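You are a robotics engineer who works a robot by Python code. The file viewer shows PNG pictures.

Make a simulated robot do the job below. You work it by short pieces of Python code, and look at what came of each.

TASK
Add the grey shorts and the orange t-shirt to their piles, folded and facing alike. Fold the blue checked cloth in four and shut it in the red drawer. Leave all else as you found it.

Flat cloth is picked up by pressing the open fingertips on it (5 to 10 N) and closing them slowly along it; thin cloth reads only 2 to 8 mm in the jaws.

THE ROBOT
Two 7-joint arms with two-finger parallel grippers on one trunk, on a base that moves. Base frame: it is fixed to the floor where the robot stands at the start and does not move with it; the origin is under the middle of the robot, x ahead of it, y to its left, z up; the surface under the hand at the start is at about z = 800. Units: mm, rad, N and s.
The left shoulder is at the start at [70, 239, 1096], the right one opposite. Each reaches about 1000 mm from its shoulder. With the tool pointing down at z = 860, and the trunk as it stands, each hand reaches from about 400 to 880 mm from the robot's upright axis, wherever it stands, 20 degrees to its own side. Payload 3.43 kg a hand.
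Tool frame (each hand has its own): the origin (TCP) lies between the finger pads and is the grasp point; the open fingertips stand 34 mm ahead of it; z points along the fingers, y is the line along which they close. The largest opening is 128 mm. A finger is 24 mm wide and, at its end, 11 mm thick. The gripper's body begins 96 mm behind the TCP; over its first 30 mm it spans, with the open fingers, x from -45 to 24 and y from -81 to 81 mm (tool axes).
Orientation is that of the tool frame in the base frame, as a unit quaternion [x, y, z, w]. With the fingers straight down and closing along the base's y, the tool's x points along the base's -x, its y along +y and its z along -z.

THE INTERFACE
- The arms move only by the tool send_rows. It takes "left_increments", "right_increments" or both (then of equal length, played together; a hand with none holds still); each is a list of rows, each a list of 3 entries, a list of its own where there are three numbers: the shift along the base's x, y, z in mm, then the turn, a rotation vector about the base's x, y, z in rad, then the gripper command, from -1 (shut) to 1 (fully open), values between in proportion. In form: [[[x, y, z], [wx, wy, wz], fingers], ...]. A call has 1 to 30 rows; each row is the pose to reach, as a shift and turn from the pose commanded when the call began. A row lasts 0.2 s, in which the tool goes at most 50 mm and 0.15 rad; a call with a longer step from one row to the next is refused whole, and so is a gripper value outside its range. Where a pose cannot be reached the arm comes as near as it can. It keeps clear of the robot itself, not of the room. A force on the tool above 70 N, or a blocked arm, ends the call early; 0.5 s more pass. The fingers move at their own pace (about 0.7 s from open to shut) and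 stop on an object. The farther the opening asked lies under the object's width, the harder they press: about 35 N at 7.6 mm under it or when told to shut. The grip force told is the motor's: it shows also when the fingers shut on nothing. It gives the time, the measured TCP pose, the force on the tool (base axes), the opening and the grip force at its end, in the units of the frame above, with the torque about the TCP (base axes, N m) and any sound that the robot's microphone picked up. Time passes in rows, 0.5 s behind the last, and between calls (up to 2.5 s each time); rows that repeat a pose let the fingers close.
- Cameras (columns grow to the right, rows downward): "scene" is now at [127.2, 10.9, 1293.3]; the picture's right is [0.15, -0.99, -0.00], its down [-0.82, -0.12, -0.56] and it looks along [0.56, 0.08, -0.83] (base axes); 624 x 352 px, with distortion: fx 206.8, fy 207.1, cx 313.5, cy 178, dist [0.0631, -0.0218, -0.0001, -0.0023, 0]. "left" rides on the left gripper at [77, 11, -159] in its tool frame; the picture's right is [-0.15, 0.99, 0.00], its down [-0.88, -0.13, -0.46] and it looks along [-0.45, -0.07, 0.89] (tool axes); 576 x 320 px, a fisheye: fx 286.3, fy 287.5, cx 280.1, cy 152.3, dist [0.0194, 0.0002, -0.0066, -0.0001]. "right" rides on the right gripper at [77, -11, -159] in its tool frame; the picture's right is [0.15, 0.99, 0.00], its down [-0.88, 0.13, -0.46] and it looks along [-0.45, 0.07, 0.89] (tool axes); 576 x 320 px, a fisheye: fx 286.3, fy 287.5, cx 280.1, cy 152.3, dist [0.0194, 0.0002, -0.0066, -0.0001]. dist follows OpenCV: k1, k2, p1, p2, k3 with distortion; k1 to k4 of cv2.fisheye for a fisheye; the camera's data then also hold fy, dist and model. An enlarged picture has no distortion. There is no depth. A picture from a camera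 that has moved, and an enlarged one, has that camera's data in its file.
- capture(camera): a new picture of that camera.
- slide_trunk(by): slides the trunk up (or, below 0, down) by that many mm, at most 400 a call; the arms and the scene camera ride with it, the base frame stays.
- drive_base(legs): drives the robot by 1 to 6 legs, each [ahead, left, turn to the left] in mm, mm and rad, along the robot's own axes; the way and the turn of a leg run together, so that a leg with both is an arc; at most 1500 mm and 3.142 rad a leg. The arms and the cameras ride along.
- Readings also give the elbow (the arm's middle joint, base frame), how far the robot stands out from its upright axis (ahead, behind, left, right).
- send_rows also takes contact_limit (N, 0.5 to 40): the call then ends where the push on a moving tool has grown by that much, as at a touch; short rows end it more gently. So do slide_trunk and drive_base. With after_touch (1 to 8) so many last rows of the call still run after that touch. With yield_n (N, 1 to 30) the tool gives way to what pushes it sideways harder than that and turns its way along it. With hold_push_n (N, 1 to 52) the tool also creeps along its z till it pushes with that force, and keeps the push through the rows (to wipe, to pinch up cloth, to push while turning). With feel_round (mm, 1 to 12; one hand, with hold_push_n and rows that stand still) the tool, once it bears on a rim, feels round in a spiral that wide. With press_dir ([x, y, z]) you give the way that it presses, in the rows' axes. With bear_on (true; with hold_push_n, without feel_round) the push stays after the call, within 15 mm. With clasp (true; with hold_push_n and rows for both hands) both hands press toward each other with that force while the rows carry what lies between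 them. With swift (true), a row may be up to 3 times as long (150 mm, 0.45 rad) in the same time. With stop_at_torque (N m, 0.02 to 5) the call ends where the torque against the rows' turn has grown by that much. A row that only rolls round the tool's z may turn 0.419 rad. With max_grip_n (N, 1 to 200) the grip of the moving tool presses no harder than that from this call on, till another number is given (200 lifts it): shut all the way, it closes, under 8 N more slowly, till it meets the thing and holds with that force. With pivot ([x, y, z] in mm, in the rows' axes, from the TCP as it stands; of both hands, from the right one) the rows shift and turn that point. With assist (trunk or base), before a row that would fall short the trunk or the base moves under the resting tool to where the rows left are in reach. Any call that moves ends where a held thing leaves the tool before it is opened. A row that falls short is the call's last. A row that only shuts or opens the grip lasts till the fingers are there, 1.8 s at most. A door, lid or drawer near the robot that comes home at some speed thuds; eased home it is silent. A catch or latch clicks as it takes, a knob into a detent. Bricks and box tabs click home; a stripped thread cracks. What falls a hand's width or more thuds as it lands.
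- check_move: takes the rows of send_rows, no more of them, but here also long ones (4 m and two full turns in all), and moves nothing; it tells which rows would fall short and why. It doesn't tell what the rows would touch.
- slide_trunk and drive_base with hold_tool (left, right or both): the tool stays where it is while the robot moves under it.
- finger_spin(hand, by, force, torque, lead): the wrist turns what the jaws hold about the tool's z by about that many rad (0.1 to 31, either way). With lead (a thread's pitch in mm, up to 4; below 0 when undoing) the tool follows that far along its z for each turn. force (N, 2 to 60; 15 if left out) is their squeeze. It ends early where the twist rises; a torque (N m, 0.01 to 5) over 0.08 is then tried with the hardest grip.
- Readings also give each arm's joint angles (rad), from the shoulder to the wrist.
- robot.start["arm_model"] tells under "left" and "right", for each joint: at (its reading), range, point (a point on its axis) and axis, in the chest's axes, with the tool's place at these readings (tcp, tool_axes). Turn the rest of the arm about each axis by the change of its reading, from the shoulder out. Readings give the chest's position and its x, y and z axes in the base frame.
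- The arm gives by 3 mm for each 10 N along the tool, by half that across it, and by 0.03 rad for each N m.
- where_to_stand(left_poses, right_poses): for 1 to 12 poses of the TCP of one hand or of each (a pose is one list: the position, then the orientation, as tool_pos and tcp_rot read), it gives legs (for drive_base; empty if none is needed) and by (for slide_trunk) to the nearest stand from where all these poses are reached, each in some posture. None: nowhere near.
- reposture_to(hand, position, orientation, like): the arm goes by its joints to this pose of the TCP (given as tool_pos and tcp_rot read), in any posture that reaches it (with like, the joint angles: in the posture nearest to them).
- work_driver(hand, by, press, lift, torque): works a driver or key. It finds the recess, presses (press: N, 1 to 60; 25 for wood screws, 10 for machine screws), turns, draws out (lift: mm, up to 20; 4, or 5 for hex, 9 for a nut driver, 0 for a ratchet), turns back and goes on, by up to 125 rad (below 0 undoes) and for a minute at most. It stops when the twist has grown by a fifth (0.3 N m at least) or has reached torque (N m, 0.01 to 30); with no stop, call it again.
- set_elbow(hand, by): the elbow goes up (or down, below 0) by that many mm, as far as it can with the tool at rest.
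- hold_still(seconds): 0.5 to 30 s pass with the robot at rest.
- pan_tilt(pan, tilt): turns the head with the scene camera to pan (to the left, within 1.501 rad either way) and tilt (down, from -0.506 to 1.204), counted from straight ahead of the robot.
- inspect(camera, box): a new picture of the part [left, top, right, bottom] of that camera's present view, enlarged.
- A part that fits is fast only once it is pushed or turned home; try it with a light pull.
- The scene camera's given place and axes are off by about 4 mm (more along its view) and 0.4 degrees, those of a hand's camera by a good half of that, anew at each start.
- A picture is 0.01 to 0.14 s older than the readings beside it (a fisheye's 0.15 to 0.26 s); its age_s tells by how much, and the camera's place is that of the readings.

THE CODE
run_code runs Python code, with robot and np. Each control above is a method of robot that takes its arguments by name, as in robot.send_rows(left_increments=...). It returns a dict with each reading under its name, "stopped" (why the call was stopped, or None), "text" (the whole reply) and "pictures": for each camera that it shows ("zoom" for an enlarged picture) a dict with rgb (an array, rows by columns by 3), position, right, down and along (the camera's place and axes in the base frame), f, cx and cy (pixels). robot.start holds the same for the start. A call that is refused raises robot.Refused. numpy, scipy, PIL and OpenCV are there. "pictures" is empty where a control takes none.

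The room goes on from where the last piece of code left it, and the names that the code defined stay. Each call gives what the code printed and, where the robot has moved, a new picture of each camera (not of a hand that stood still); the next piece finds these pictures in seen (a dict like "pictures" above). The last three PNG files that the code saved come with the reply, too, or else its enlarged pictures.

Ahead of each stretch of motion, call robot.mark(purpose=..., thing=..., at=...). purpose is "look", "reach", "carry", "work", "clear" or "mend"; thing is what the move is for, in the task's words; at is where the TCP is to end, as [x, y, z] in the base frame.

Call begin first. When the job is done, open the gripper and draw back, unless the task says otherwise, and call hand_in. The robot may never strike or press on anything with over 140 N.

Request:
begin()

```text
The code runs in /workdir/runs/start0.
time: 0.0
left_tool_pos: [664.7, 284.1, 1015.5]
left_tcp_rot: [0.0, 1.0, 0.0, -0.001]
left_contact_force: [0.0, 0.0, 0.0]
left_moment: [0.0, 0.0, 0.0]
left_grip_width: 128.0
left_finger_force: 0.1
left_joint angles: [1.88, 0.709, -1.648, 1.48, 1.791, -1.714, 0.777]
left_elbow: [401.0, 494.0, 1199.0]
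right_tool_pos: [498.4, -157.6, 1047.2]
right_tcp_rot: [0.001, 1.0, 0.0, -0.001]
right_contact_force: [0.0, 0.0, 0.0]
right_moment: [0.0, 0.0, 0.0]
right_grip_width: 128.0
right_finger_force: 0.0
right_joint angles: [1.946, 0.665, -1.51, 2.012, -1.178, 1.703, -1.758]
right_elbow: [402.0, -478.0, 1228.9]
trunk travel left (down, up): [-576.0, 364.0]
robot x, y, heading: [-2.0, -0.9, -0.001]
stands out: [720.0, 300.0, 570.0, 550.0]
chest position: [4.7, 0.3, 1095.4]
chest axes: [[1.0, 0.0, -0.0043], [0.0, 1.0, -0.0003], [0.0043, 0.0003, 1.0]]
head pan, tilt: [0.147, 0.967]
at 0 s; pictures: scene, right, left
```

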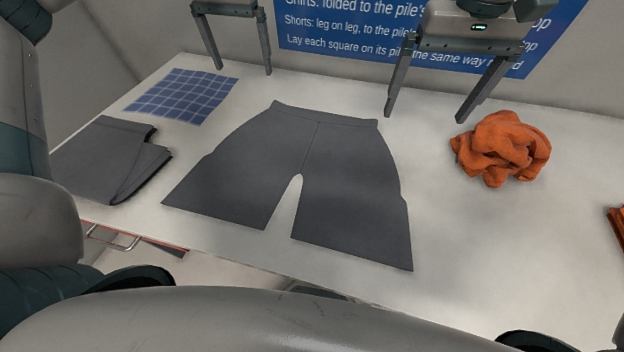

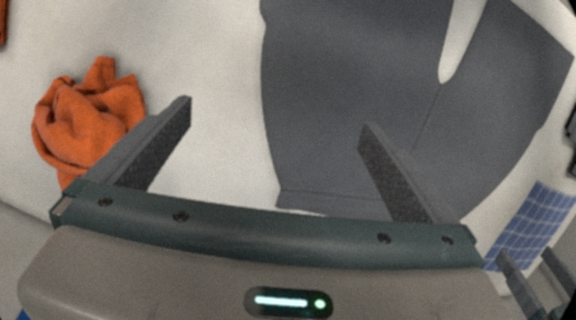

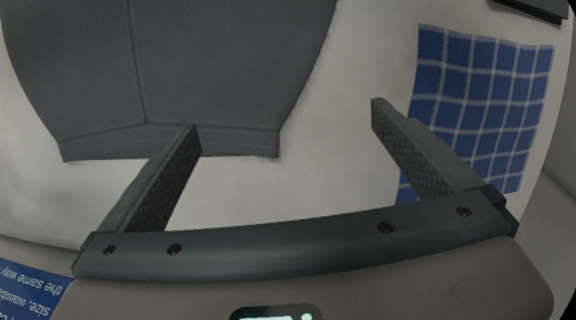

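```python
import numpy as np, cv2, json
from PIL import Image
print(robot.start.keys())
for k,v in robot.start['pictures'].items():
    print(k,{a:(b if a!='rgb' else b.shape) for a,b in v.items()})
print(robot.start['arm_model'])
r=robot.inspect(camera='scene',box=[250,0,600,110])
print(r['text'])
r=robot.inspect(camera='scene',box=[30,60,270,280])
```

```text
dict_keys(['stopped', 'text', 'time', 'left_tool_pos', 'left_tcp_rot', 'left_contact_force', 'left_moment', 'left_grip_width', 'left_finger_force', 'left_joint angles', 'left_elbow', 'right_tool_pos', 'right_tcp_rot', 'right_contact_force', 'right_moment', 'right_grip_width', 'right_finger_force', 'right_joint angles', 'right_elbow', 'trunk travel left (down, up)', 'robot x, y, heading', 'stands out', 'chest position', 'chest axes', 'head pan, tilt', 'pictures', 'arm_model'])
scene {'position': array([ 127.2,   10.9, 1293.3]), 'right': array([ 1.458e-01, -9.893e-01, -3.000e-04]), 'down': array([-0.8171, -0.1202, -0.5639]), 'along': array([ 0.5578,  0.0825, -0.8259]), 'f': 206.8, 'cx': 313.5, 'cy': 178.0, 'fy': 207.1, 'dist': array([ 0.0631, -0.0218, -0.0001, -0.0023,  0.    ]), 'model': 'radial', 'age_s': 0.075, 'rgb': (352, 624, 3)}
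right {'position': array([ 421.4, -169.5, 1206.7]), 'right': array([-0.1445,  0.9895, -0.0022]), 'down': array([0.8811, 0.1297, 0.4548]), 'along': array([ 0.4503,  0.0638, -0.8906]), 'f': 286.3, 'cx': 280.1, 'cy': 152.3, 'fy': 287.5, 'dist': array([ 0.0194,  0.0002, -0.0066, -0.0001]), 'model': 'fisheye', 'age_s': 0.201, 'rgb': (320, 576, 3)}
left {'position': array([ 588. ,  296.2, 1175.6]), 'right': array([ 0.1464,  0.9892, -0.0018]), 'down': array([ 0.8809, -0.1295,  0.4552]), 'along': array([ 0.4502, -0.0683, -0.8904]), 'f': 286.3, 'cx': 280.1, 'cy': 152.3, 'fy': 287.5, 'dist': array([ 0.0194,  0.0002, -0.0066, -0.0001]), 'model': 'fisheye', 'age_s': 0.238, 'rgb': (320, 576, 3)}
{'left': {'at': [1.88024, 0.70948, -1.64759, 1.47917, 1.79123, -1.71461, 0.77702], 'range': [[-1.15192, 2.96706], [-0.40143, 2.56563], [-2.56563, 2.56563], [0.03491, 2.51327], [-2.86234, 2.86234], [-2.00713, 2.00713], [-3.00197, 3.00197]], 'point': [[65.3, 163.0, 0.7], [65.3, 239.1, 0.7], [158.0, 322.8, 30.8], [395.4, 493.5, 105.2], [492.8, 442.2, 128.4], [654.2, 283.4, 162.3], [654.6, 283.4, 107.3]], 'axis': [[0.0, -1.0, -0.0003], [-0.3086, -0.0003, 0.9512], [-0.7217, -0.6513, -0.2343], [0.2601, 0.0585, -0.9638], [-0.7048, 0.6938, -0.1481], [-0.7009, -0.7132, -0.0056], [-0.0074, -0.0006, 1.0]], 'slides': [False, False, False, False, False, False, False], 'tcp': [655.9, 283.5, -73.6], 'tool_axes': [[-1.0, -0.0004, -0.0074], [-0.0004, 1.0, 0.0006], [0.0074, 0.0006, -1.0]]}, 'right': {'at': [1.94622, 0.66549, -1.50936, 2.01236, -1.1788, 1.70344, -1.75737], 'range': [[-1.15192, 2.96706], [-0.40143, 2.56563], [-2.56563, 2.56563], [0.03491, 2.51327], [-2.86234, 2.86234], [-2.00713, 2.00713], [-3.00197, 3.00197]], 'point': [[65.3, -163.6, 0.6], [65.3, -239.8, 0.6], [159.2, -319.1, 38.0], [396.2, -478.7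, 134.7], [445.3, -381.1, 161.7], [487.6, -158.2, 192.3], [488.0, -158.2, 137.3]], 'axis': [[0.0, -1.0, -0.0003], [0.3706, 0.0003, -0.9288], [0.7306, -0.6176, 0.2913], [-0.4052, -0.0486, 0.913], [0.1846, 0.9737, 0.1338], [-0.9823, 0.1873, -0.0075], [0.0076, 0.0, -1.0]], 'slides': [False, False, False, False, False, False, False], 'tcp': [489.3, -158.2, -43.7], 'tool_axes': [[-1.0, 0.0018, -0.0076], [0.0018, 1.0, 0.0001], [0.0076, 0.0, -1.0]]}}
1.79 times; it has an f, cx and cy of its own
at 0 s; pictures: 002_zoom.png, 003_zoom.png
```

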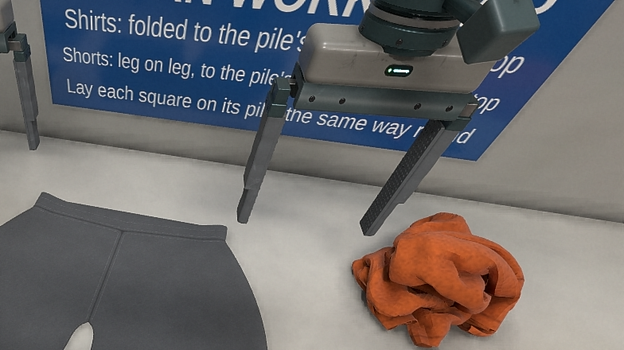

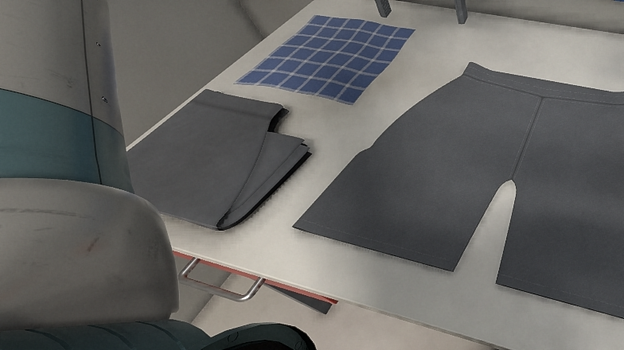

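```python
import os
print(os.listdir('.'))
robot.mark(purpose='look',thing='sign and shirt pile',at=[498,-158,1047])
r=robot.pan_tilt(pan=-0.55,tilt=0.75)
print(r['text'])
P_r=r['pictures'].get('scene') or robot.capture(camera='scene')['pictures']['scene']
```

```text
['now.json', '.link', '.new', '.mark', '.shown', 'printed.txt', 'pics']
time: 1.5
left_tool_pos: [664.9, 284.3, 1015.4]
left_tcp_rot: [0.0, 1.0, 0.0, -0.001]
left_contact_force: [0.0, 0.3, 0.3]
left_moment: [-0.06, 0.0, 0.0]
left_grip_width: 128.0
left_finger_force: 0.1
left_joint angles: [1.88, 0.709, -1.648, 1.477, 1.792, -1.716, 0.775]
left_elbow: [401.0, 494.0, 1199.0]
right_tool_pos: [498.6, -157.5, 1047.4]
right_tcp_rot: [0.001, 1.0, 0.0, -0.001]
right_contact_force: [0.0, 0.1, 0.3]
right_moment: [-0.01, 0.0, 0.0]
right_grip_width: 128.0
right_finger_force: 0.0
right_joint angles: [1.946, 0.665, -1.51, 2.011, -1.178, 1.705, -1.758]
right_elbow: [402.0, -478.0, 1228.9]
trunk travel left (down, up): [-576.0, 364.0]
robot x, y, heading: [-2.0, -0.9, -0.001]
stands out: [720.0, 300.0, 570.0, 550.0]
chest position: [4.7, 0.3, 1095.4]
chest axes: [[1.0, 0.0, -0.0043], [0.0, 1.0, -0.0003], [0.0043, 0.0003, 1.0]]
head pan, tilt: [-0.55, 0.75]
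at 1 s; pictures: scene
```

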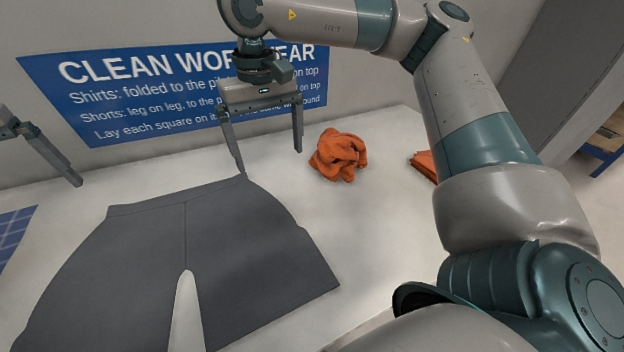

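```python
from scipy.spatial.transform import Rotation as Rot
def cam_R(c): return np.array([c['right'],c['down'],c['along']],float)
def proj(c,P):
    P=np.asarray(P,float); sh=P.shape[:-1]
    X=(P.reshape(-1,3)-np.array(c['position']))@cam_R(c).T
    z=np.maximum(X[:,2],1e-6)
    fy=c.get('fy',c['f']); d=c.get('dist',None); m=c.get('model',None)
    if m=='fisheye':
        r=np.hypot(X[:,0],X[:,1]); th=np.arctan2(r,X[:,2])
        td=th*(1+d[0]*th**2+d[1]*th**4+d[2]*th**6+d[3]*th**8)
        x=X[:,0]/np.maximum(r,1e-9)*td; y=X[:,1]/np.maximum(r,1e-9)*td
        bad=th>1.35
    else:
        x=X[:,0]/z; y=X[:,1]/z; bad=X[:,2]<=1
        if m=='radial' and d is not None:
            r2=x*x+y*y; bad=bad|(r2>3.3)
            k=1+d[0]*r2+d[1]*r2**2+d[4]*r2**3
            x,y=x*k+2*d[2]*x*y+d[3]*(r2+2*x*x), y*k+d[2]*(r2+2*y*y)+2*d[3]*x*y
    uv=np.stack([c['f']*x+c['cx'],fy*y+c['cy']],1); uv[bad]=-1e4
    return uv.reshape(*sh,2)
def ray(c,uv):
    uv=np.asarray(uv,float).reshape(-1,1,2)
    K=np.array([[c['f'],0,c['cx']],[0,c.get('fy',c['f']),c['cy']],[0,0,1]])
    m=c.get('model',None)
    if m=='fisheye':
        n=cv2.fisheye.undistortPoints(uv,K,np.array(c['dist'],float))
    elif m=='radial':
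        n=cv2.undistortPointsIter(uv,K,np.array(c['dist'],float),None,None,(3,100,1e-9))
    else:
        n=(uv-[c['cx'],c['cy']])/[c['f'],c.get('fy',c['f'])]
    n=n.reshape(-1,2); d=np.c_[n,np.ones(len(n))]@cam_R(c)
    return d/np.linalg.norm(d,axis=1,keepdims=True)
def bp(c,uv,z=800):
    d=ray(c,uv); p=np.array(c['position'],float)
    return np.round(p+d*((z-p[2])/d[:,2])[:,None],1)
def tri(obs):
    A=np.zeros((3,3));b=np.zeros(3)
    for c,uv in obs:
        d=ray(c,uv)[0];M=np.eye(3)-np.outer(d,d);A+=M;b+=M@np.array(c['position'])
    P=np.linalg.solve(A,b)
    return np.round(P,1),[round(float(np.linalg.norm(np.cross(P-np.array(c['position']),ray(c,uv)[0]))),1) for c,uv in obs]
def ortho(c,xr,yr,z=800,s=1.0,grid=50,name=None,gain=1.0):
    # picture: up=+x, left=+y
    xs=np.arange(xr[1],xr[0],-1/s); ys=np.arange(yr[1],yr[0],-1/s)
    X,Y=np.meshgrid(xs,ys,indexing='ij')
    uv=proj(c,np.stack([X,Y,np.full_like(X,z)],-1)).astype(np.float32)
    im=cv2.remap(np.ascontiguousarray(c['rgb']),uv[...,0],uv[...,1],cv2.INTER_CUBIC)
    im=np.clip(im.astype(float)*gain,0,255).astype(np.uint8)
    if grid:
        ov=im.copy()
        for x in range(int(np.ceil(xr[0]/grid))*grid,int(xr[1])+1,grid):
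            v=int(round((xr[1]-x)*s)); cv2.line(ov,(0,v),(im.shape[1],v),(0,255,255),1)
        for y in range(int(np.ceil(yr[0]/grid))*grid,int(yr[1])+1,grid):
            u=int(round((yr[1]-y)*s)); cv2.line(ov,(u,0),(u,im.shape[0]),(0,255,255),1)
        im=cv2.addWeighted(ov,0.25,im,0.75,0)
        for x in range(int(np.ceil(xr[0]/grid))*grid,int(xr[1])+1,grid):
            v=int(round((xr[1]-x)*s)); cv2.putText(im,str(x),(2,v-2),0,0.38,(255,255,0),1,cv2.LINE_AA)
        for y in range(int(np.ceil(yr[0]/grid))*grid,int(yr[1])+1,grid):
            u=int(round((yr[1]-y)*s)); cv2.putText(im,str(y),(u-12,11),0,0.35,(255,255,0),1,cv2.LINE_AA)
    if name: Image.fromarray(im).save(name)
    return im
S0=robot.start['pictures']
ortho(S0['scene'],(200,950),(-750,850),s=0.9,name='o1.png')
ortho(P_r,(200,950),(-950,650),s=0.9,name='o2.png')
a=robot.inspect(camera='scene',box=[10,20,350,160])['pictures']['zoom']
b=robot.inspect(camera='left',box=[0,230,160,320])['pictures']['zoom']
Image.fromarray(np.vstack([a['rgb'][:,:576],b['rgb'][::-1,::-1][:,:576]])).save('z1.png')
```

```text
at 1 s; pictures: o1.png, o2.png, z1.png
```

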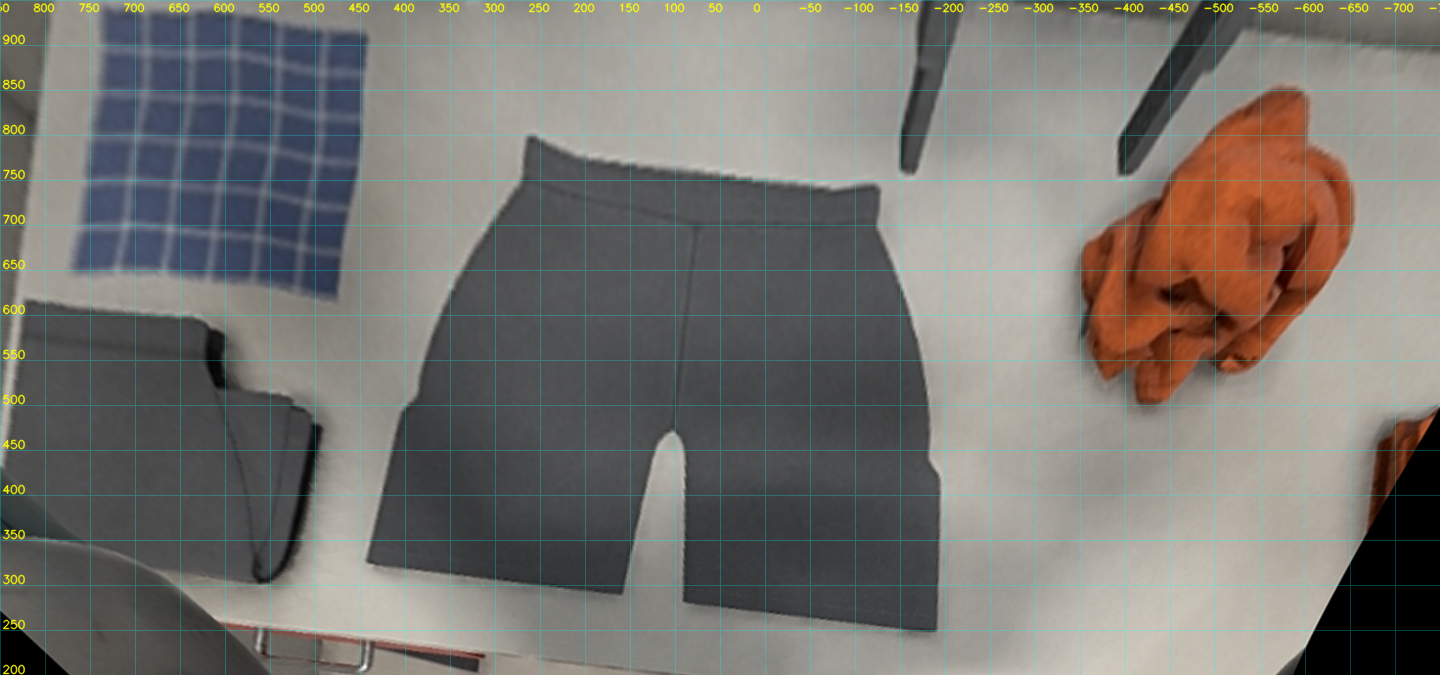

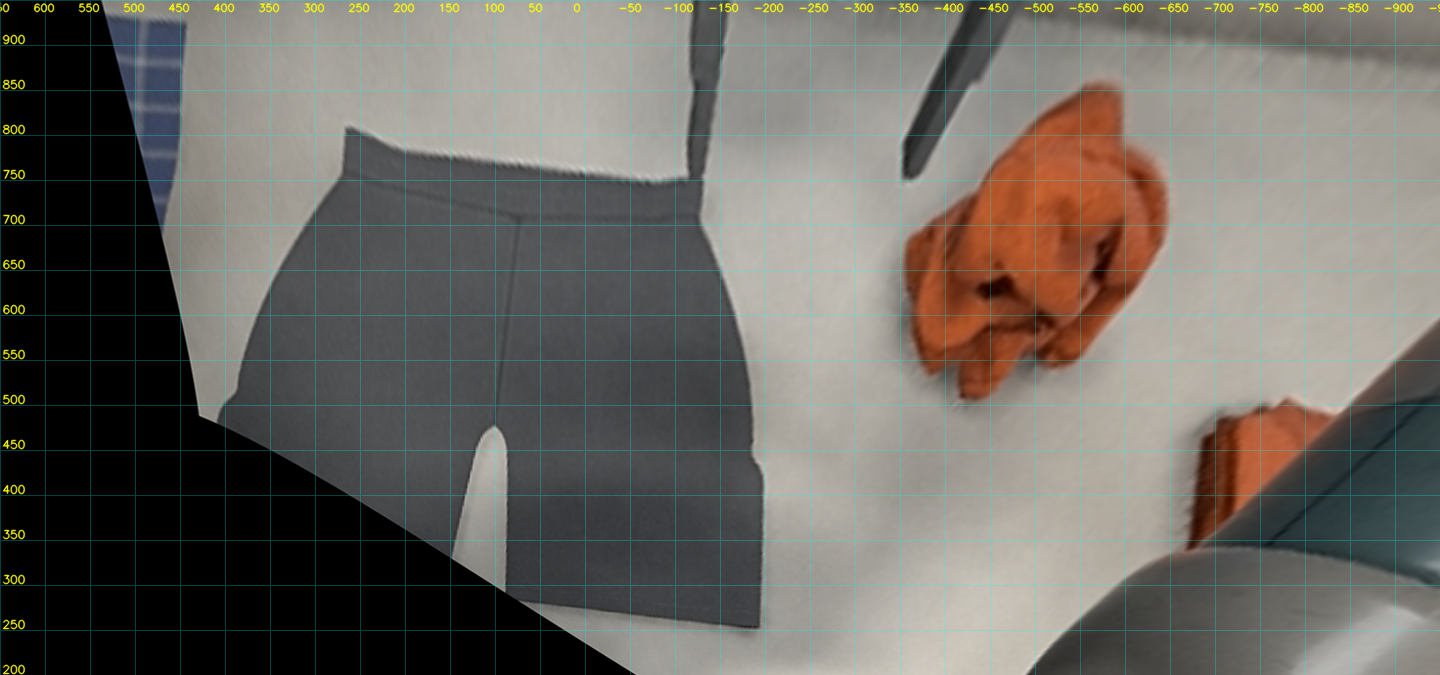

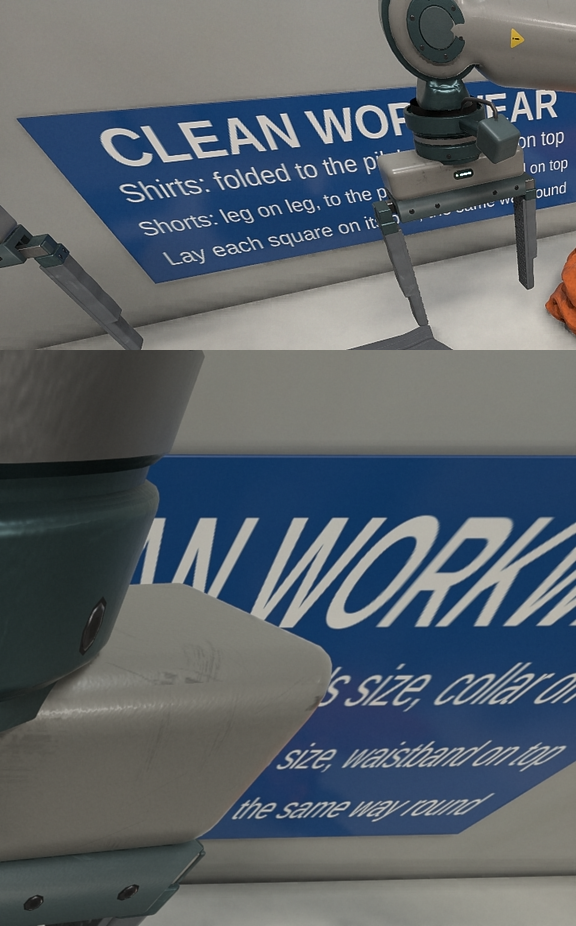

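```python
import time,datetime
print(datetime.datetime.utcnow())
robot.mark(purpose='look',thing='shorts pile and red drawer',at=[665,284,1015])
r=robot.pan_tilt(pan=0.6,tilt=1.0)
P_l=r['pictures']['scene']
ortho(P_l,(150,1050),(-250,1000),s=1.0,name='o1.png')
```

```text
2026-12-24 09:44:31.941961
Traceback (most recent call last):
  File "code4", line 6, in <module>
    P_l=r['pictures']['scene']
        ~~~~~~~~~~~~~^^^^^^^^^
KeyError: 'scene'
at 3 s; pictures: scene
```

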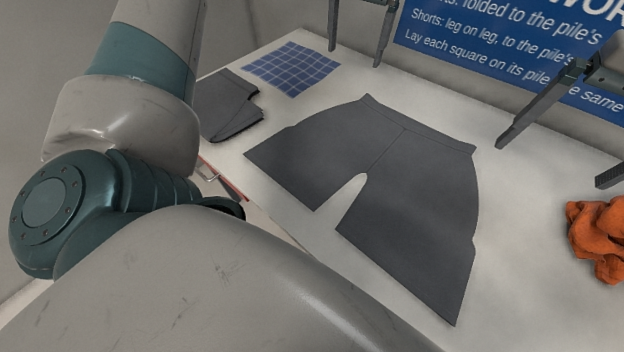

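```python
P_l=seen['scene']
a=robot.inspect(camera='scene',box=[170,55,290,155])['pictures']['zoom']
b=robot.inspect(camera='scene',box=[180,140,290,230])['pictures']['zoom']
c=robot.inspect(camera='left',box=[440,0,576,80])['pictures']['zoom']
Image.fromarray(np.vstack([a['rgb'],b['rgb']])).save('z1.png')
Image.fromarray(c['rgb']).save('z2.png')
ortho(a,(250,700),(400,900),z=830,s=1.6,name='o1.png',gain=1.4)
Zpile0=a; Zpile0L=c
```

```text
at 3 s; pictures: z1.png, z2.png, o1.png
```

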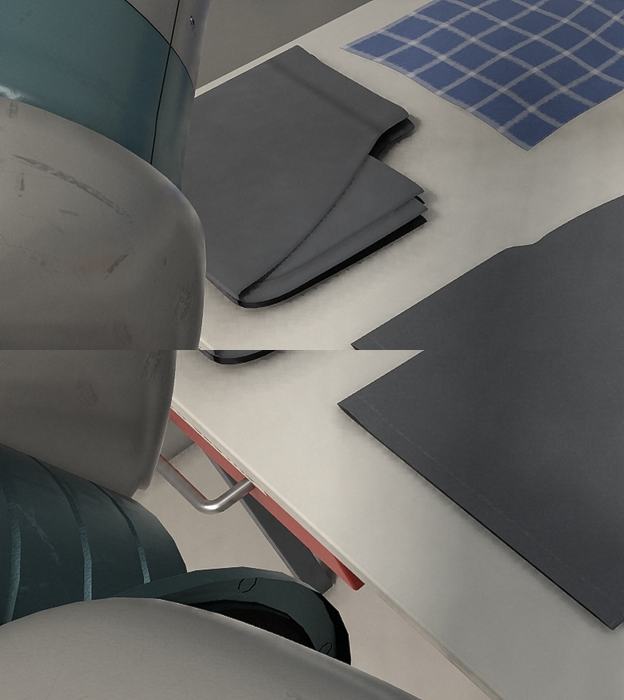

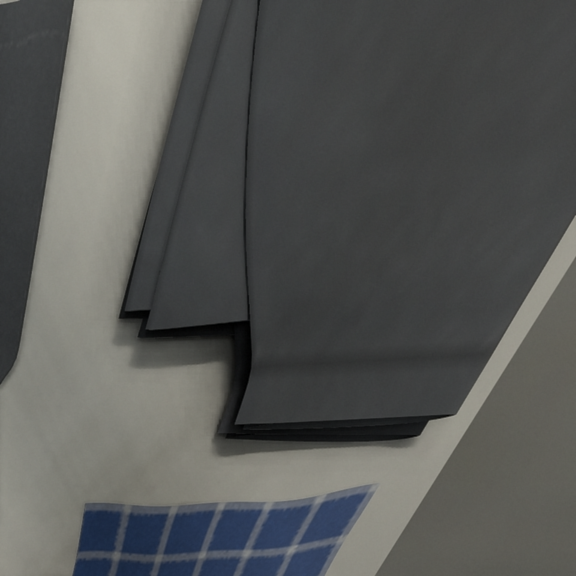

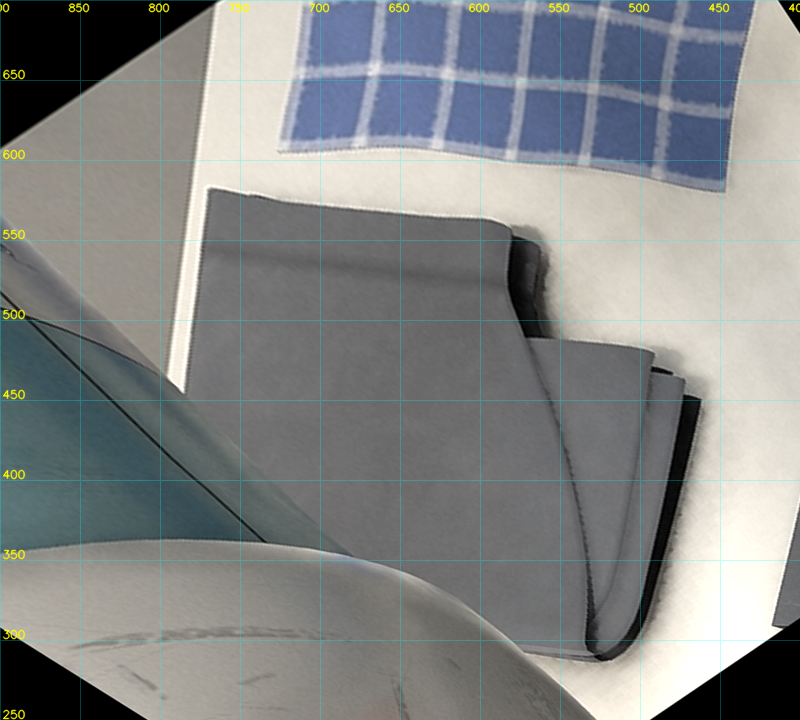

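```python
for n,u,v in [('wbL',(297,45),(455,414)),('wbR',(407,110),(236,424)),('hem',(423,190),(147,330)),('clothNL',(341,48),(377,485)),('clothNR',(527,150),(85,503))]:
    print(n,tri([(Zpile0,u),(Zpile0L,v)]))
AM=robot.start['arm_model']
def fk(hand,q,full=False):
    m=AM[hand]; R=np.eye(3); t=np.zeros(3); pts=[];axs=[]
    for i in range(7):
        p=R@np.array(m['point'][i])+t; a=R@np.array(m['axis'][i]); a/=np.linalg.norm(a)
        pts.append(p);axs.append(a)
        Ri=Rot.from_rotvec(a*(q[i]-m['at'][i])).as_matrix()
        R=Ri@R; t=Ri@(t-p)+p
    P=R@np.array(m['tcp'])+t; Rt=R@np.array(m['tool_axes']).T
    return (P,Rt,np.array(pts),np.array(axs)) if full else (P,Rt)
print(fk('left',AM['left']['at']))
# reach probe
def rows_to(p0,ps): return [[list(map(float,np.array(p)-p0)),[0,0,0],1] for p in ps]
st=robot.start
for tgt in [[300,-170,840],[350,-170,840],[400,-170,840],[740,-110,840],[850,-110,840],[900,-110,840],[400,300,840],[750,250,840]]:
    r=robot.check_move(right_increments=rows_to(np.array(st['right_tool_pos']),[tgt]))
    print(tgt,r['text'][:400])
```

```text
wbL (array([587.1, 779.1, 827.5]), [3.4, 3.4])
wbR (array([566.1, 593.6, 827. ]), [1.4, 1.4])
hem (array([488.8, 506.1, 819.3]), [2.2, 2.2])
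clothNL (array([640.2, 775.7, 799.5]), [3.6, 3.6])
clothNR (array([613.4, 479.1, 797.8]), [2.4, 2.4])
(array([655.9, 283.5, -73.6]), array([[-1.0e+00, -4.0e-04,  7.4e-03],
       [-4.0e-04,  1.0e+00,  6.0e-04],
       [-7.4e-03,  6.0e-04, -1.0e+00]]))
[300, -170, 840] right hand would fall short: row 1 (row 1: joint 4 at its end (1 is at the shoulder); short by 100.0 mm and 0.0 rad; the last pose is in reach with the trunk moved by 200.0 mm; with assist the robot looks for a place from which the rows are in reach)
[350, -170, 840] right hand would fall short: row 1 (row 1: joint 4 at its end (1 is at the shoulder); short by 39.0 mm and 0.0 rad; the last pose is in reach with the trunk moved by 100.0 mm; with assist the robot looks for a place from which the rows are in reach)
[400, -170, 840] every row is in reach
[740, -110, 840] every row is in reach
[850, -110, 840] right hand would fall short: row 1 (row 1: the arm is stretched; short by 25.0 mm and 0.0 rad; no clear posture reaches the last pose from here; it does with the base 100.0 mm ahead and 0.0 to the left; it does with the tool turned by [0.367, -0.367, 0.0] rad about the base axes; with assist the robot looks for a place from which the rows are in reach)
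[900, -110, 840] right hand would fall short: row 1 (row 1: the arm is stretched; short by 80.0 mm and 0.0 rad; no clear posture reaches the last pose from here; it does with the base 200.0 mm ahead and 0.0 to the left; with assist the robot looks for a place from which the rows are in reach)
[400, 300, 840] right hand would fall short: row 1 (row 1: joint 2 at its end (1 is at the shoulder); short by 5.0 mm and 0.0 rad; no clear posture reaches the last pose from here; it does with the base 71.0 mm ahead and 71.0 to the left; it does with the tool turned by [0.0, 0.262, 0.0] rad about the base axes; with assist the robot looks for a place from which the rows are in reach)
[750, 250, 840] right hand would fall short: row 1 (row 1: the arm would meet the other arm; short by 110.0 mm and 0.0 rad; no clear posture reaches the last pose from here; it does with the base 200.0 mm ahead and 0.0 to the left; with assist the robot looks for a place from which the rows are in reach)
at 3 s; pictures: scene
```

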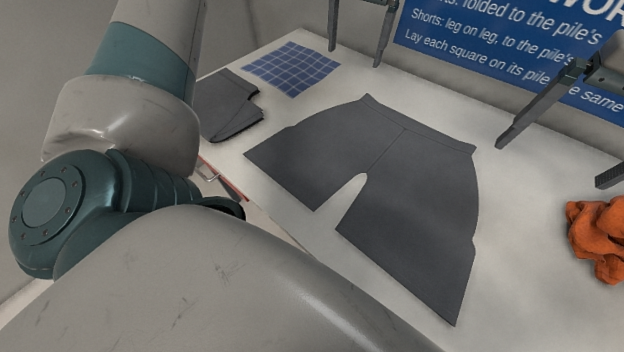

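```python
TH=-0.117
U=np.array([np.cos(TH),np.sin(TH),0]); V=np.array([-np.sin(TH),np.cos(TH),0]); Z=np.array([0,0,1.])
RT=np.array([U,V,Z]).T   # table->base
def W(u,v,z=0): return u*U+v*V+z*Z
def T(p): return np.round(np.asarray(p,float)@RT,1)
R0=np.diag([-1.,1,-1])
def Rz(a): return Rot.from_rotvec([0,0,a]).as_matrix()
def ori(yaw=0,fu=0,fv=0):
    # table-frame yaw (deg); fingers lean so that they point towards +u by fu and +v by fv (deg)
    rv=np.radians(fv)*np.array([1,0,0])-np.radians(fu)*np.array([0,1,0])
    return RT@Rot.from_rotvec(rv).as_matrix()@Rz(np.radians(yaw))@R0
def tip2tcp(p,R): return np.asarray(p,float)-34*R[:,2]
ST=dict(r)
def upd(r):
    global ST
    for k,v in r.items():
        if k not in('pictures',): ST[k]=v
    return r
ST=dict(robot.start)
def pose(h): return np.array(ST[h+'_tool_pos'],float),Rot.from_quat(ST[h+'_tcp_rot']).as_matrix()
def mkrow(p0,Rr0,p,R,g): return [[float(x) for x in p-p0],[float(x) for x in Rot.from_matrix(R@Rr0.T).as_rotvec()],float(g)]
def virt(stand,dz,L=None,Rr=None):
    # stand=(u,v,yaw_deg in table frame); L,Rr lists of (tcp,R) in base frame
    sx=W(stand[0],stand[1]); sh=TH+np.radians(stand[2])
    cx,cy,ch=ST['robot x, y, heading']; M=Rz(ch-sh)
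    kw={}
    for h,ps in(('left',L),('right',Rr)):
        if ps is None: continue
        p0,Q0=pose(h)
        kw[h+'_increments']=[mkrow(p0,Q0,M@(p-sx)+[cx,cy,-dz],M@R,0) for p,R in ps]
    return robot.check_move(**kw)['text']
def tortho(c,ur,vr,z=800,s=1.0,grid=50,name=None,gain=1.0):
    c2=dict(c)
    for k in('position','right','down','along'): c2[k]=np.array(c[k],float)@RT
    return ortho(c2,ur,vr,z,s,grid,name,gain)
def tbp(c,uv,z=800): return T(bp(c,uv,z))
tortho(S0['scene'],(200,850),(-250,550),z=803,s=1.3,name='o1.png',gain=1.3)
def foldpath(g,t,yaw,a0,a1,h,fu=0):
    out=[]
    g=np.array(g,float);t=np.array(t,float)
    R=ori(yaw,fu,a0); out.append((tip2tcp(W(*g,900),R),R))
    for s in np.linspace(0,1,7):
        R=ori(yaw,fu,a0+(a1-a0)*s); c=(1-np.cos(np.pi*s))/2
        out.append((tip2tcp(W(*(g+(t-g)*c),803+h*np.sin(np.pi*s)),R),R))
    return out
res=[]
for stand in [(-60,154,0),(-60,0,15),(-40,-50,25),(-20,-100,35),(-20,-200,45)]:
  for dz in (0,120):
    for yl,yr in [(0,0),(-90,90),(90,90),(-90,-90)]:
        t=virt(stand,dz,foldpath((290,457),(290,-149),yl,0,0,200),foldpath((735,334),(735,-26),yr,0,0,130))
        print(stand,dz,yl,yr,t[:260].replace('\n',' | '))
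```

```text
robot looks for a place from which the rows are in reach) | right hand would fall shor
(-60, 0, 15) 0 -90 -90 right hand would fall short: row 1, 2, 3, 4, 5 (row 1: the arm is stretched; short by 103.0 mm and 0.401 rad; another posture of the arm reaches the last pose; with assist the robot looks for a place from which the rows are in reach)
(-60, 0, 15) 120 0 0 right hand would fall short: row 1, 2, 3, 4, 5 (row 1: the arm is stretched; short by 104.0 mm and 0.052 rad; another posture of the arm reaches the last pose; with assist the robot looks for a place from which the rows are in reach)
(-60, 0, 15) 120 -90 90 left hand would fall short: row 7, 8 (row 7: the arm would meet the other arm; short by 39.0 mm and 0.0 rad; another posture of the arm reaches the last pose; with assist the robot looks for a place from which the rows are in reach) | right hand would fall short
(-60, 0, 15) 120 90 90 left hand would fall short: row 7, 8 (row 7: the arm would meet the robot's body; short by 133.0 mm and 0.0 rad; another posture of the arm reaches the last pose; with assist the robot looks for a place from which the rows are in reach) | right hand would fall s
(-60, 0, 15) 120 -90 -90 right hand would fall short: row 1, 2, 3, 4, 5 (row 1: the arm is stretched; short by 105.0 mm and 0.384 rad; another posture of the arm reaches the last pose; with assist the robot looks for a place from which the rows are in reach)
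(-40, -50, 25) 0 0 0 right hand would fall short: row 1, 2, 3, 4 (row 1: the arm is stretched; short by 74.0 mm and 0.087 rad; another posture of the arm reaches the last pose; with assist the robot looks for a place from which the rows are in reach)
(-40, -50, 25) 0 -90 90 left hand would fall short: row 7, 8 (row 7: the arm would meet the other arm; short by 12.0 mm and 0.0 rad; another posture of the arm reaches the last pose; with assist the robot looks for a place from which the rows are in reach) | right hand would fall short
(-40, -50, 25) 0 90 90 left hand would fall short: row 7, 8 (row 7: the arm would meet the other arm; short by 76.0 mm and 0.0 rad; another posture of the arm reaches the last pose; with assist the robot looks for a place from which the rows are in reach) | right hand would fall short
(-40, -50, 25) 0 -90 -90 right hand would fall short: row 1, 2, 3, 4 (row 1: the arm is stretched; short by 74.0 mm and 0.349 rad; another posture of the arm reaches the last pose; with assist the robot looks for a place from which the rows are in reach)
(-40, -50, 25) 120 0 0 right hand would fall short: row 1, 2, 3, 4 (row 1: the arm is stretched; short by 74.0 mm and 0.052 rad; another posture of the arm reaches the last pose; with assist the robot looks for a place from which the rows are in reach)
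(-40, -50, 25) 120 -90 90 right hand would fall short: row 1, 2, 3, 4, 5, 6, 7, 8 (row 1: joint 7 at its end (1 is at the shoulder); short by 159.0 mm and 0.401 rad; another posture of the arm reaches the last pose; with assist the robot looks for a place from which the rows are in rea
(-40, -50, 25) 120 90 90 left hand would fall short: row 7, 8 (row 7: the arm would meet the robot's body; short by 123.0 mm and 0.0 rad; another posture of the arm reaches the last pose; with assist the robot looks for a place from which the rows are in reach) | right hand would fall s
(-40, -50, 25) 120 -90 -90 right hand would fall short: row 1, 2, 3, 4 (row 1: the arm is stretched; short by 76.0 mm and 0.314 rad; another posture of the arm reaches the last pose; with assist the robot looks for a place from which the rows are in reach)
(-20, -100, 35) 0 0 0 left hand would fall short: row 8 (row 8: joint 2 at its end (1 is at the shoulder); short by 13.0 mm and 0.0 rad; the last pose is in reach with the trunk moved by 100.0 mm; with assist the robot looks for a place from which the rows are in reach) | right hand 
(-20, -100, 35) 0 -90 90 left hand would fall short: row 8 (row 8: the arm would meet the other arm; short by 78.0 mm and 0.0 rad; the last pose is in reach with the trunk moved by 100.0 mm; with assist the robot looks for a place from which the rows are in reach) | right hand would fal
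(-20, -100, 35) 0 90 90 left hand would fall short: row 7, 8 (row 7: the arm would meet the other arm; short by 51.0 mm and 0.0 rad; the last pose is in reach with the trunk moved by 100.0 mm; with assist the robot looks for a place from which the rows are in reach) | right hand would 
(-20, -100, 35) 0 -90 -90 left hand would fall short: row 8 (row 8: joint 2 at its end (1 is at the shoulder); short by 11.0 mm and 0.0 rad; the last pose is in reach with the trunk moved by 100.0 mm; with assist the robot looks for a place from which the rows are in reach) | right hand 
(-20, -100, 35) 120 0 0 right hand would fall short: row 1, 2, 3, 4 (row 1: the arm is stretched; short by 49.0 mm and 0.07 rad; another posture of the arm reaches the last pose; with assist the robot looks for a place from which the rows are in reach)
(-20, -100, 35) 120 -90 90 right hand would fall short: row 1, 2, 3, 4, 5, 6, 7, 8 (row 1: joint 7 at its end (1 is at the shoulder); short by 136.0 mm and 0.297 rad; another posture of the arm reaches the last pose; with assist the robot looks for a place from which the rows are in rea
(-20, -100, 35) 120 90 90 left hand would fall short: row 7, 8 (row 7: the arm would meet the robot's body; short by 101.0 mm and 0.0 rad; another posture of the arm reaches the last pose; with assist the robot looks for a place from which the rows are in reach) | right hand would fall s
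(-20, -100, 35) 120 -90 -90 right hand would fall short: row 1, 2, 3, 4 (row 1: the arm is stretched; short by 51.0 mm and 0.244 rad; another posture of the arm reaches the last pose; with assist the robot looks for a place from which the rows are in reach)
(-20, -200, 45) 0 0 0 right hand would fall short: row 1, 2, 3, 4 (row 1: the arm is stretched; short by 84.0 mm and 0.157 rad; another posture of the arm reaches the last pose; with assist the robot looks for a place from which the rows are in reach)
(-20, -200, 45) 0 -90 90 right hand would fall short: row 1, 2, 3, 4, 5, 6, 7, 8 (row 1: joint 7 at its end (1 is at the shoulder); short by 144.0 mm and 0.262 rad; another posture of the arm reaches the last pose; with assist the robot looks for a place from which the rows are in rea
(-20, -200, 45) 0 90 90 left hand would fall short: row 8 (row 8: the arm would meet the other arm; short by 94.0 mm and 0.0 rad; another posture of the arm reaches the last pose; with assist the robot looks for a place from which the rows are in reach) | right hand would fall short: r
(-20, -200, 45) 0 -90 -90 right hand would fall short: row 1, 2, 3, 4 (row 1: the arm is stretched; short by 84.0 mm and 0.454 rad; another posture of the arm reaches the last pose; with assist the robot looks for a place from which the rows are in reach)
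(-20, -200, 45) 120 0 0 right hand would fall short: row 1, 2, 3, 4 (row 1: the arm is stretched; short by 86.0 mm and 0.14 rad; another posture of the arm reaches the last pose; with assist the robot looks for a place from which the rows are in reach)
(-20, -200, 45) 120 -90 90 right hand would fall short: row 1, 2, 3, 4, 5, 6, 7, 8 (row 1: joint 7 at its end (1 is at the shoulder); short by 154.0 mm and 0.262 rad; another posture of the arm reaches the last pose; with assist the robot looks for a place from which the rows are in rea
(-20, -200, 45) 120 90 90 right hand would fall short: row 1, 2, 3, 4, 5, 6, 7, 8 (row 1: joint 7 at its end (1 is at the shoulder); short by 154.0 mm and 0.262 rad; another posture of the arm reaches the last pose; with assist the robot looks for a place from which the rows are in rea
(-20, -200, 45) 120 -90 -90 right hand would fall short: row 1, 2, 3, 4 (row 1: the arm is stretched; short by 86.0 mm and 0.419 rad; another posture of the arm reaches the last pose; with assist the robot looks for a place from which the rows are in reach)
at 3 s; pictures: scene, o1.png
```

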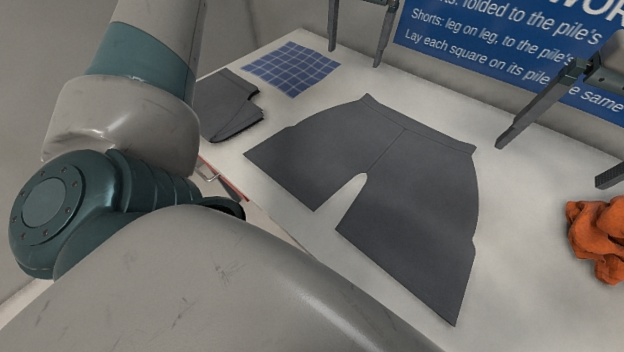

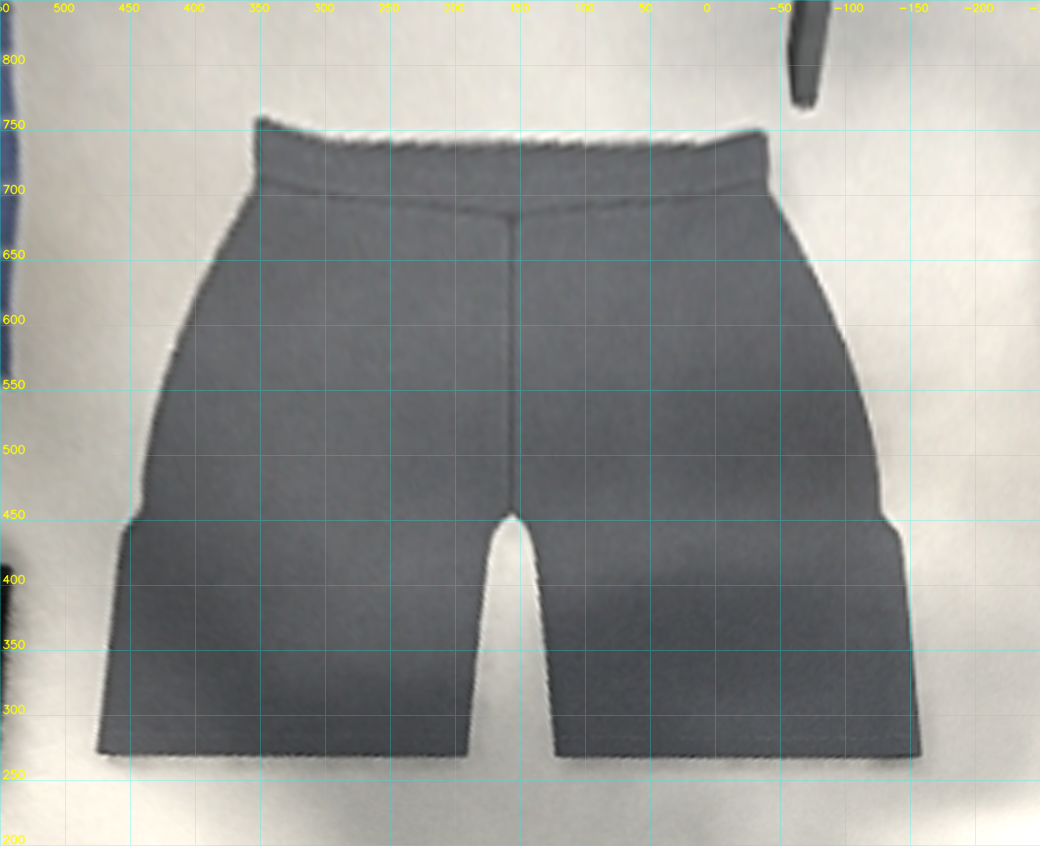

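```python
import re
def brief(t):
    if t.startswith('every'): return 'OK'
    out=[]
    for l in t.split('\n'):
        m=re.match(r'(\w)\w+ hand would fall short: row ([\d, ]+) \(row \d+: ([^;]+); short by ([\d.]+) mm and ([\d.]+)',l)
        out.append(f"{m[1]}[{m[2].replace(' ','')}] {m[3][:28].replace('the arm ','')} {m[4]}/{m[5]}" if m else l[:60])
    return ' | '.join(out)
def fp(g,t,yaw,a0,a1,h,fu=0): return foldpath(g,t,yaw,a0,a1,h,fu)
near=lambda y,a0=0,a1=0,fu=0: fp((310,452),(310,-140),y,a0,a1,200,fu)
far=lambda y,a0=0,a1=0,fu=0: fp((715,335),(715,-23),y,a0,a1,130,fu)
for stand in [(0,50,15),(0,0,25),(0,-40,30),(20,-40,35),(20,-100,40)]:
  for dz in (60,160):
    for nm,L,Rr in [('a',near(0),far(0,fu=25)),('b',near(-60),far(20,fu=25)),('c',near(-90,0,-25),far(90,25,0)),('d',near(-90,0,-25),far(0,fu=25))]:
        print('Lnear',stand,dz,nm,brief(virt(stand,dz,L,Rr)))
for stand in [(0,260,-15),(0,320,-25),(20,360,-35)]:
  for dz in (60,160):
    for nm,L,Rr in [('a',far(0,fu=25),near(0)),('c',far(-90,0,-25),near(90,25,-10))]:
        print('Rnear',stand,dz,nm,brief(virt(stand,dz,L,Rr)))
```

```text
Lnear (0, 50, 15) 60 a l[8] joint 2 at its end (1 is at  72.0/0.0
Lnear (0, 50, 15) 60 b l[8] joint 2 at its end (1 is at  72.0/0.0
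Lnear (0, 50, 15) 60 c r[1,2,3,4,5,6,7,8] joint 7 at its end (1 is at  93.0/0.332
Lnear (0, 50, 15) 60 d OK
Lnear (0, 50, 15) 160 a l[4,5,8] joint 4 at its end (1 is at  66.0/0.0
Lnear (0, 50, 15) 160 b l[4,5,8] joint 4 at its end (1 is at  64.0/0.0
Lnear (0, 50, 15) 160 c l[4,5] joint 4 at its end (1 is at  32.0/0.017 | r[1,2,3,4,5,6,7,8] joint 7 at its end (1 is at  107.0/0.332
Lnear (0, 50, 15) 160 d l[4,5] joint 4 at its end (1 is at  32.0/0.017
Lnear (0, 0, 25) 60 a l[8] joint 2 at its end (1 is at  106.0/0.0
Lnear (0, 0, 25) 60 b l[8] joint 2 at its end (1 is at  105.0/0.0
Lnear (0, 0, 25) 60 c r[1,2,3,4,5,6,7,8] joint 7 at its end (1 is at  76.0/0.262
Lnear (0, 0, 25) 60 d OK
Lnear (0, 0, 25) 160 a l[8] would meet the robot 100.0/0.0
Lnear (0, 0, 25) 160 b l[8] would meet the robot 99.0/0.0
Lnear (0, 0, 25) 160 c r[1,2,3,4,5,6,7,8] joint 7 at its end (1 is at  88.0/0.262
Lnear (0, 0, 25) 160 d OK
Lnear (0, -40, 30) 60 a l[8] joint 2 at its end (1 is at  72.0/0.0
Lnear (0, -40, 30) 60 b l[8] joint 2 at its end (1 is at  72.0/0.017
Lnear (0, -40, 30) 60 c r[1,2,3,4,5,6,7,8] joint 7 at its end (1 is at  71.0/0.209
Lnear (0, -40, 30) 60 d OK
Lnear (0, -40, 30) 160 a l[8] would meet the robot 60.0/0.0
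Lnear (0, -40, 30) 160 b l[8] would meet the robot 60.0/0.0
Lnear (0, -40, 30) 160 c r[1,2,3,4,5,6,7,8] joint 7 at its end (1 is at  82.0/0.209
Lnear (0, -40, 30) 160 d OK
Lnear (20, -40, 35) 60 a l[7,8] would meet the robot 54.0/0.0
Lnear (20, -40, 35) 60 b l[7,8] would meet the robot 27.0/0.0
Lnear (20, -40, 35) 60 c r[1,2,3,4,5,6,7,8] joint 7 at its end (1 is at  48.0/0.157
Lnear (20, -40, 35) 60 d OK
Lnear (20, -40, 35) 160 a l[7,8] would meet the robot 53.0/0.0
Lnear (20, -40, 35) 160 b l[7,8] would meet the robot 19.0/0.0
Lnear (20, -40, 35) 160 c r[1,2,3,4,5,6,7,8] joint 7 at its end (1 is at  57.0/0.157
Lnear (20, -40, 35) 160 d OK
Lnear (20, -100, 40) 60 a l[8] would meet the robot 109.0/0.0
Lnear (20, -100, 40) 60 b l[8] would meet the robot 64.0/0.0
Lnear (20, -100, 40) 60 c r[1,2,3,4,5,6,7,8] joint 7 at its end (1 is at  50.0/0.14
Lnear (20, -100, 40) 60 d OK
Lnear (20, -100, 40) 160 a l[8] would meet the robot 109.0/0.0
Lnear (20, -100, 40) 160 b l[8] would meet the robot 46.0/0.0
Lnear (20, -100, 40) 160 c r[1,2,3,4,5,6,7,8] joint 7 at its end (1 is at  58.0/0.14
Lnear (20, -100, 40) 160 d OK
Rnear (0, 260, -15) 60 a r[1,2,3] joint 2 at its end (1 is at  31.0/0.017
Rnear (0, 260, -15) 60 c r[6,7,8] joint 4, 6, 7 at its end (1  18.0/0.017
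Rnear (0, 260, -15) 160 a r[1,2,3,6,7] would meet the robot 26.0/0.017
Rnear (0, 260, -15) 160 c r[6,7,8] joint 4 at its end (1 is at  98.0/0.07
Rnear (0, 320, -25) 60 a r[1,2,3] joint 2 at its end (1 is at  34.0/0.035
Rnear (0, 320, -25) 60 c r[6,7,8] joint 6, 7 at its end (1 is  142.0/0.122
Rnear (0, 320, -25) 160 a r[1,2,3] would meet the robot 29.0/0.017
Rnear (0, 320, -25) 160 c r[5,6,7,8] joint 7 at its end (1 is at  53.0/0.035
Rnear (20, 360, -35) 60 a r[1,2,3] would meet the robot 84.0/0.087
Rnear (20, 360, -35) 60 c r[1,2,3,5,6,7,8] would meet the robot 32.0/0.14
Rnear (20, 360, -35) 160 a r[1,2,3] would meet the robot 89.0/0.087
Rnear (20, 360, -35) 160 c r[5,6,7,8] joint 7 at its end (1 is at  143.0/0.122
at 3 s; pictures: scene
```

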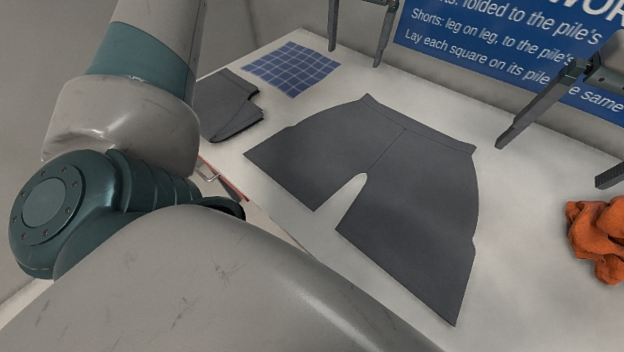

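```python
a=robot.inspect(camera='right',box=[15,45,165,200])['pictures']['zoom']
b=robot.inspect(camera='left',box=[220,110,320,180])['pictures']['zoom']
c=robot.inspect(camera='scene',box=[400,270,490,340])['pictures']['zoom']
Image.fromarray(a['rgb']).save('z1.png')
Image.fromarray(np.clip(b['rgb']*1.6,0,255).astype(np.uint8)).save('z2.png')
Image.fromarray(np.clip(c['rgb']*1.3,0,255).astype(np.uint8)).save('z3.png')
```

```text
at 3 s; pictures: z1.png, z2.png, z3.png
```

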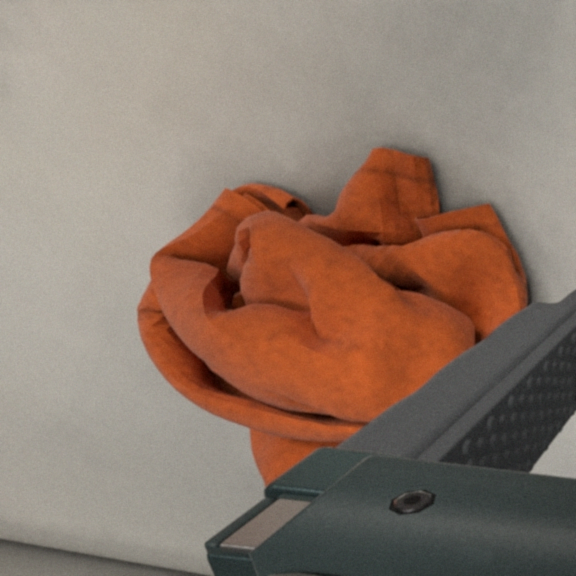

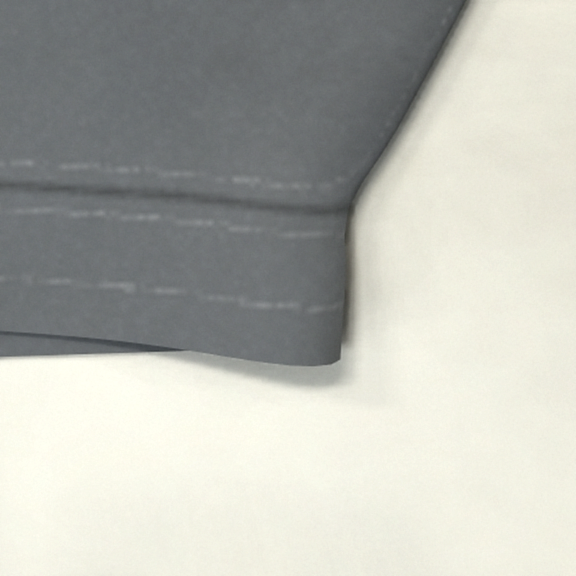

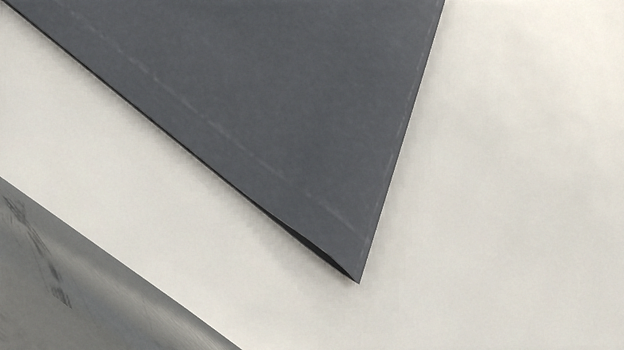

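```python
def arc(g,t,h,yaw,fu,a1,s0=0,s1=1,n=7,z0=803,z1=815,a0=0,pre=True):
    out=[];g=np.array(g,float);t=np.array(t,float)
    for s in np.linspace(s0,s1,n):
        R=ori(yaw,fu,a0+(a1-a0)*s); c=(1-np.cos(np.pi*s))/2
        out.append((tip2tcp(W(*(g+(t-g)*c),z0+(z1-z0)*s+h*np.sin(np.pi*s)),R),R))
    if pre: out=[(out[0][0]+80*Z,out[0][1])]+out
    return out
for stand in [(0,0,15),(-30,0,15),(-30,-60,20),(0,-60,20),(-30,-120,25),(0,-120,25),(-20,-160,30),(-20,-100,10)]:
  for dz in (0,100,200):
    print(stand,dz,brief(virt(stand,dz,arc((292,433),(292,-90),180,0,-10,25),arc((722,314),(722,29),95,0,25,25))))
```

```text
(0, 0, 15) 0 l[8] joint 2 at its end (1 is at  59.0/0.052
(0, 0, 15) 100 l[8] would meet the robot 56.0/0.035
(0, 0, 15) 200 l[8] would meet the robot 72.0/0.052
(-30, 0, 15) 0 l[8] joint 2 at its end (1 is at  47.0/0.035
(-30, 0, 15) 100 l[8] would meet the robot 44.0/0.035
(-30, 0, 15) 200 l[8] would meet the robot 65.0/0.052 | r[2] would meet the robot 6.0/0.0
(-30, -60, 20) 0 OK
(-30, -60, 20) 100 l[8] would meet the robot 3.0/0.0
(-30, -60, 20) 200 l[8] would meet the robot 12.0/0.017 | r[2,3] joint 2 at its end (1 is at  79.0/0.0
(0, -60, 20) 0 l[8] joint 2, 6 at its end (1 is  7.0/0.0
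(0, -60, 20) 100 l[8] would meet the robot 12.0/0.017
(0, -60, 20) 200 l[8] would meet the robot 12.0/0.017 | r[2] would meet the robot 21.0/0.0
(-30, -120, 25) 0 r[1,2] joint 2 at its end (1 is at  12.0/0.017
(-30, -120, 25) 100 r[1,2,3] is stretched 15.0/0.017
(-30, -120, 25) 200 r[1,2,3] joint 2 at its end (1 is at  33.0/0.035
(0, -120, 25) 0 OK
(0, -120, 25) 100 r[2] joint 2 at its end (1 is at  24.0/0.0
(0, -120, 25) 200 r[1,2,3] joint 2 at its end (1 is at  11.0/0.017
(-20, -160, 30) 0 r[1,2] is stretched 18.0/0.017
(-20, -160, 30) 100 r[1,2,3] is stretched 20.0/0.035
(-20, -160, 30) 200 r[1,2,3] is stretched 38.0/0.052
(-20, -100, 10) 0 r[1,2,3,4] joint 2 at its end (1 is at  82.0/0.07
(-20, -100, 10) 100 r[1,2,3,4] joint 2 at its end (1 is at  86.0/0.07
(-20, -100, 10) 200 r[1,2,3,4] joint 2 at its end (1 is at  100.0/0.07
at 3 s; pictures: scene
```

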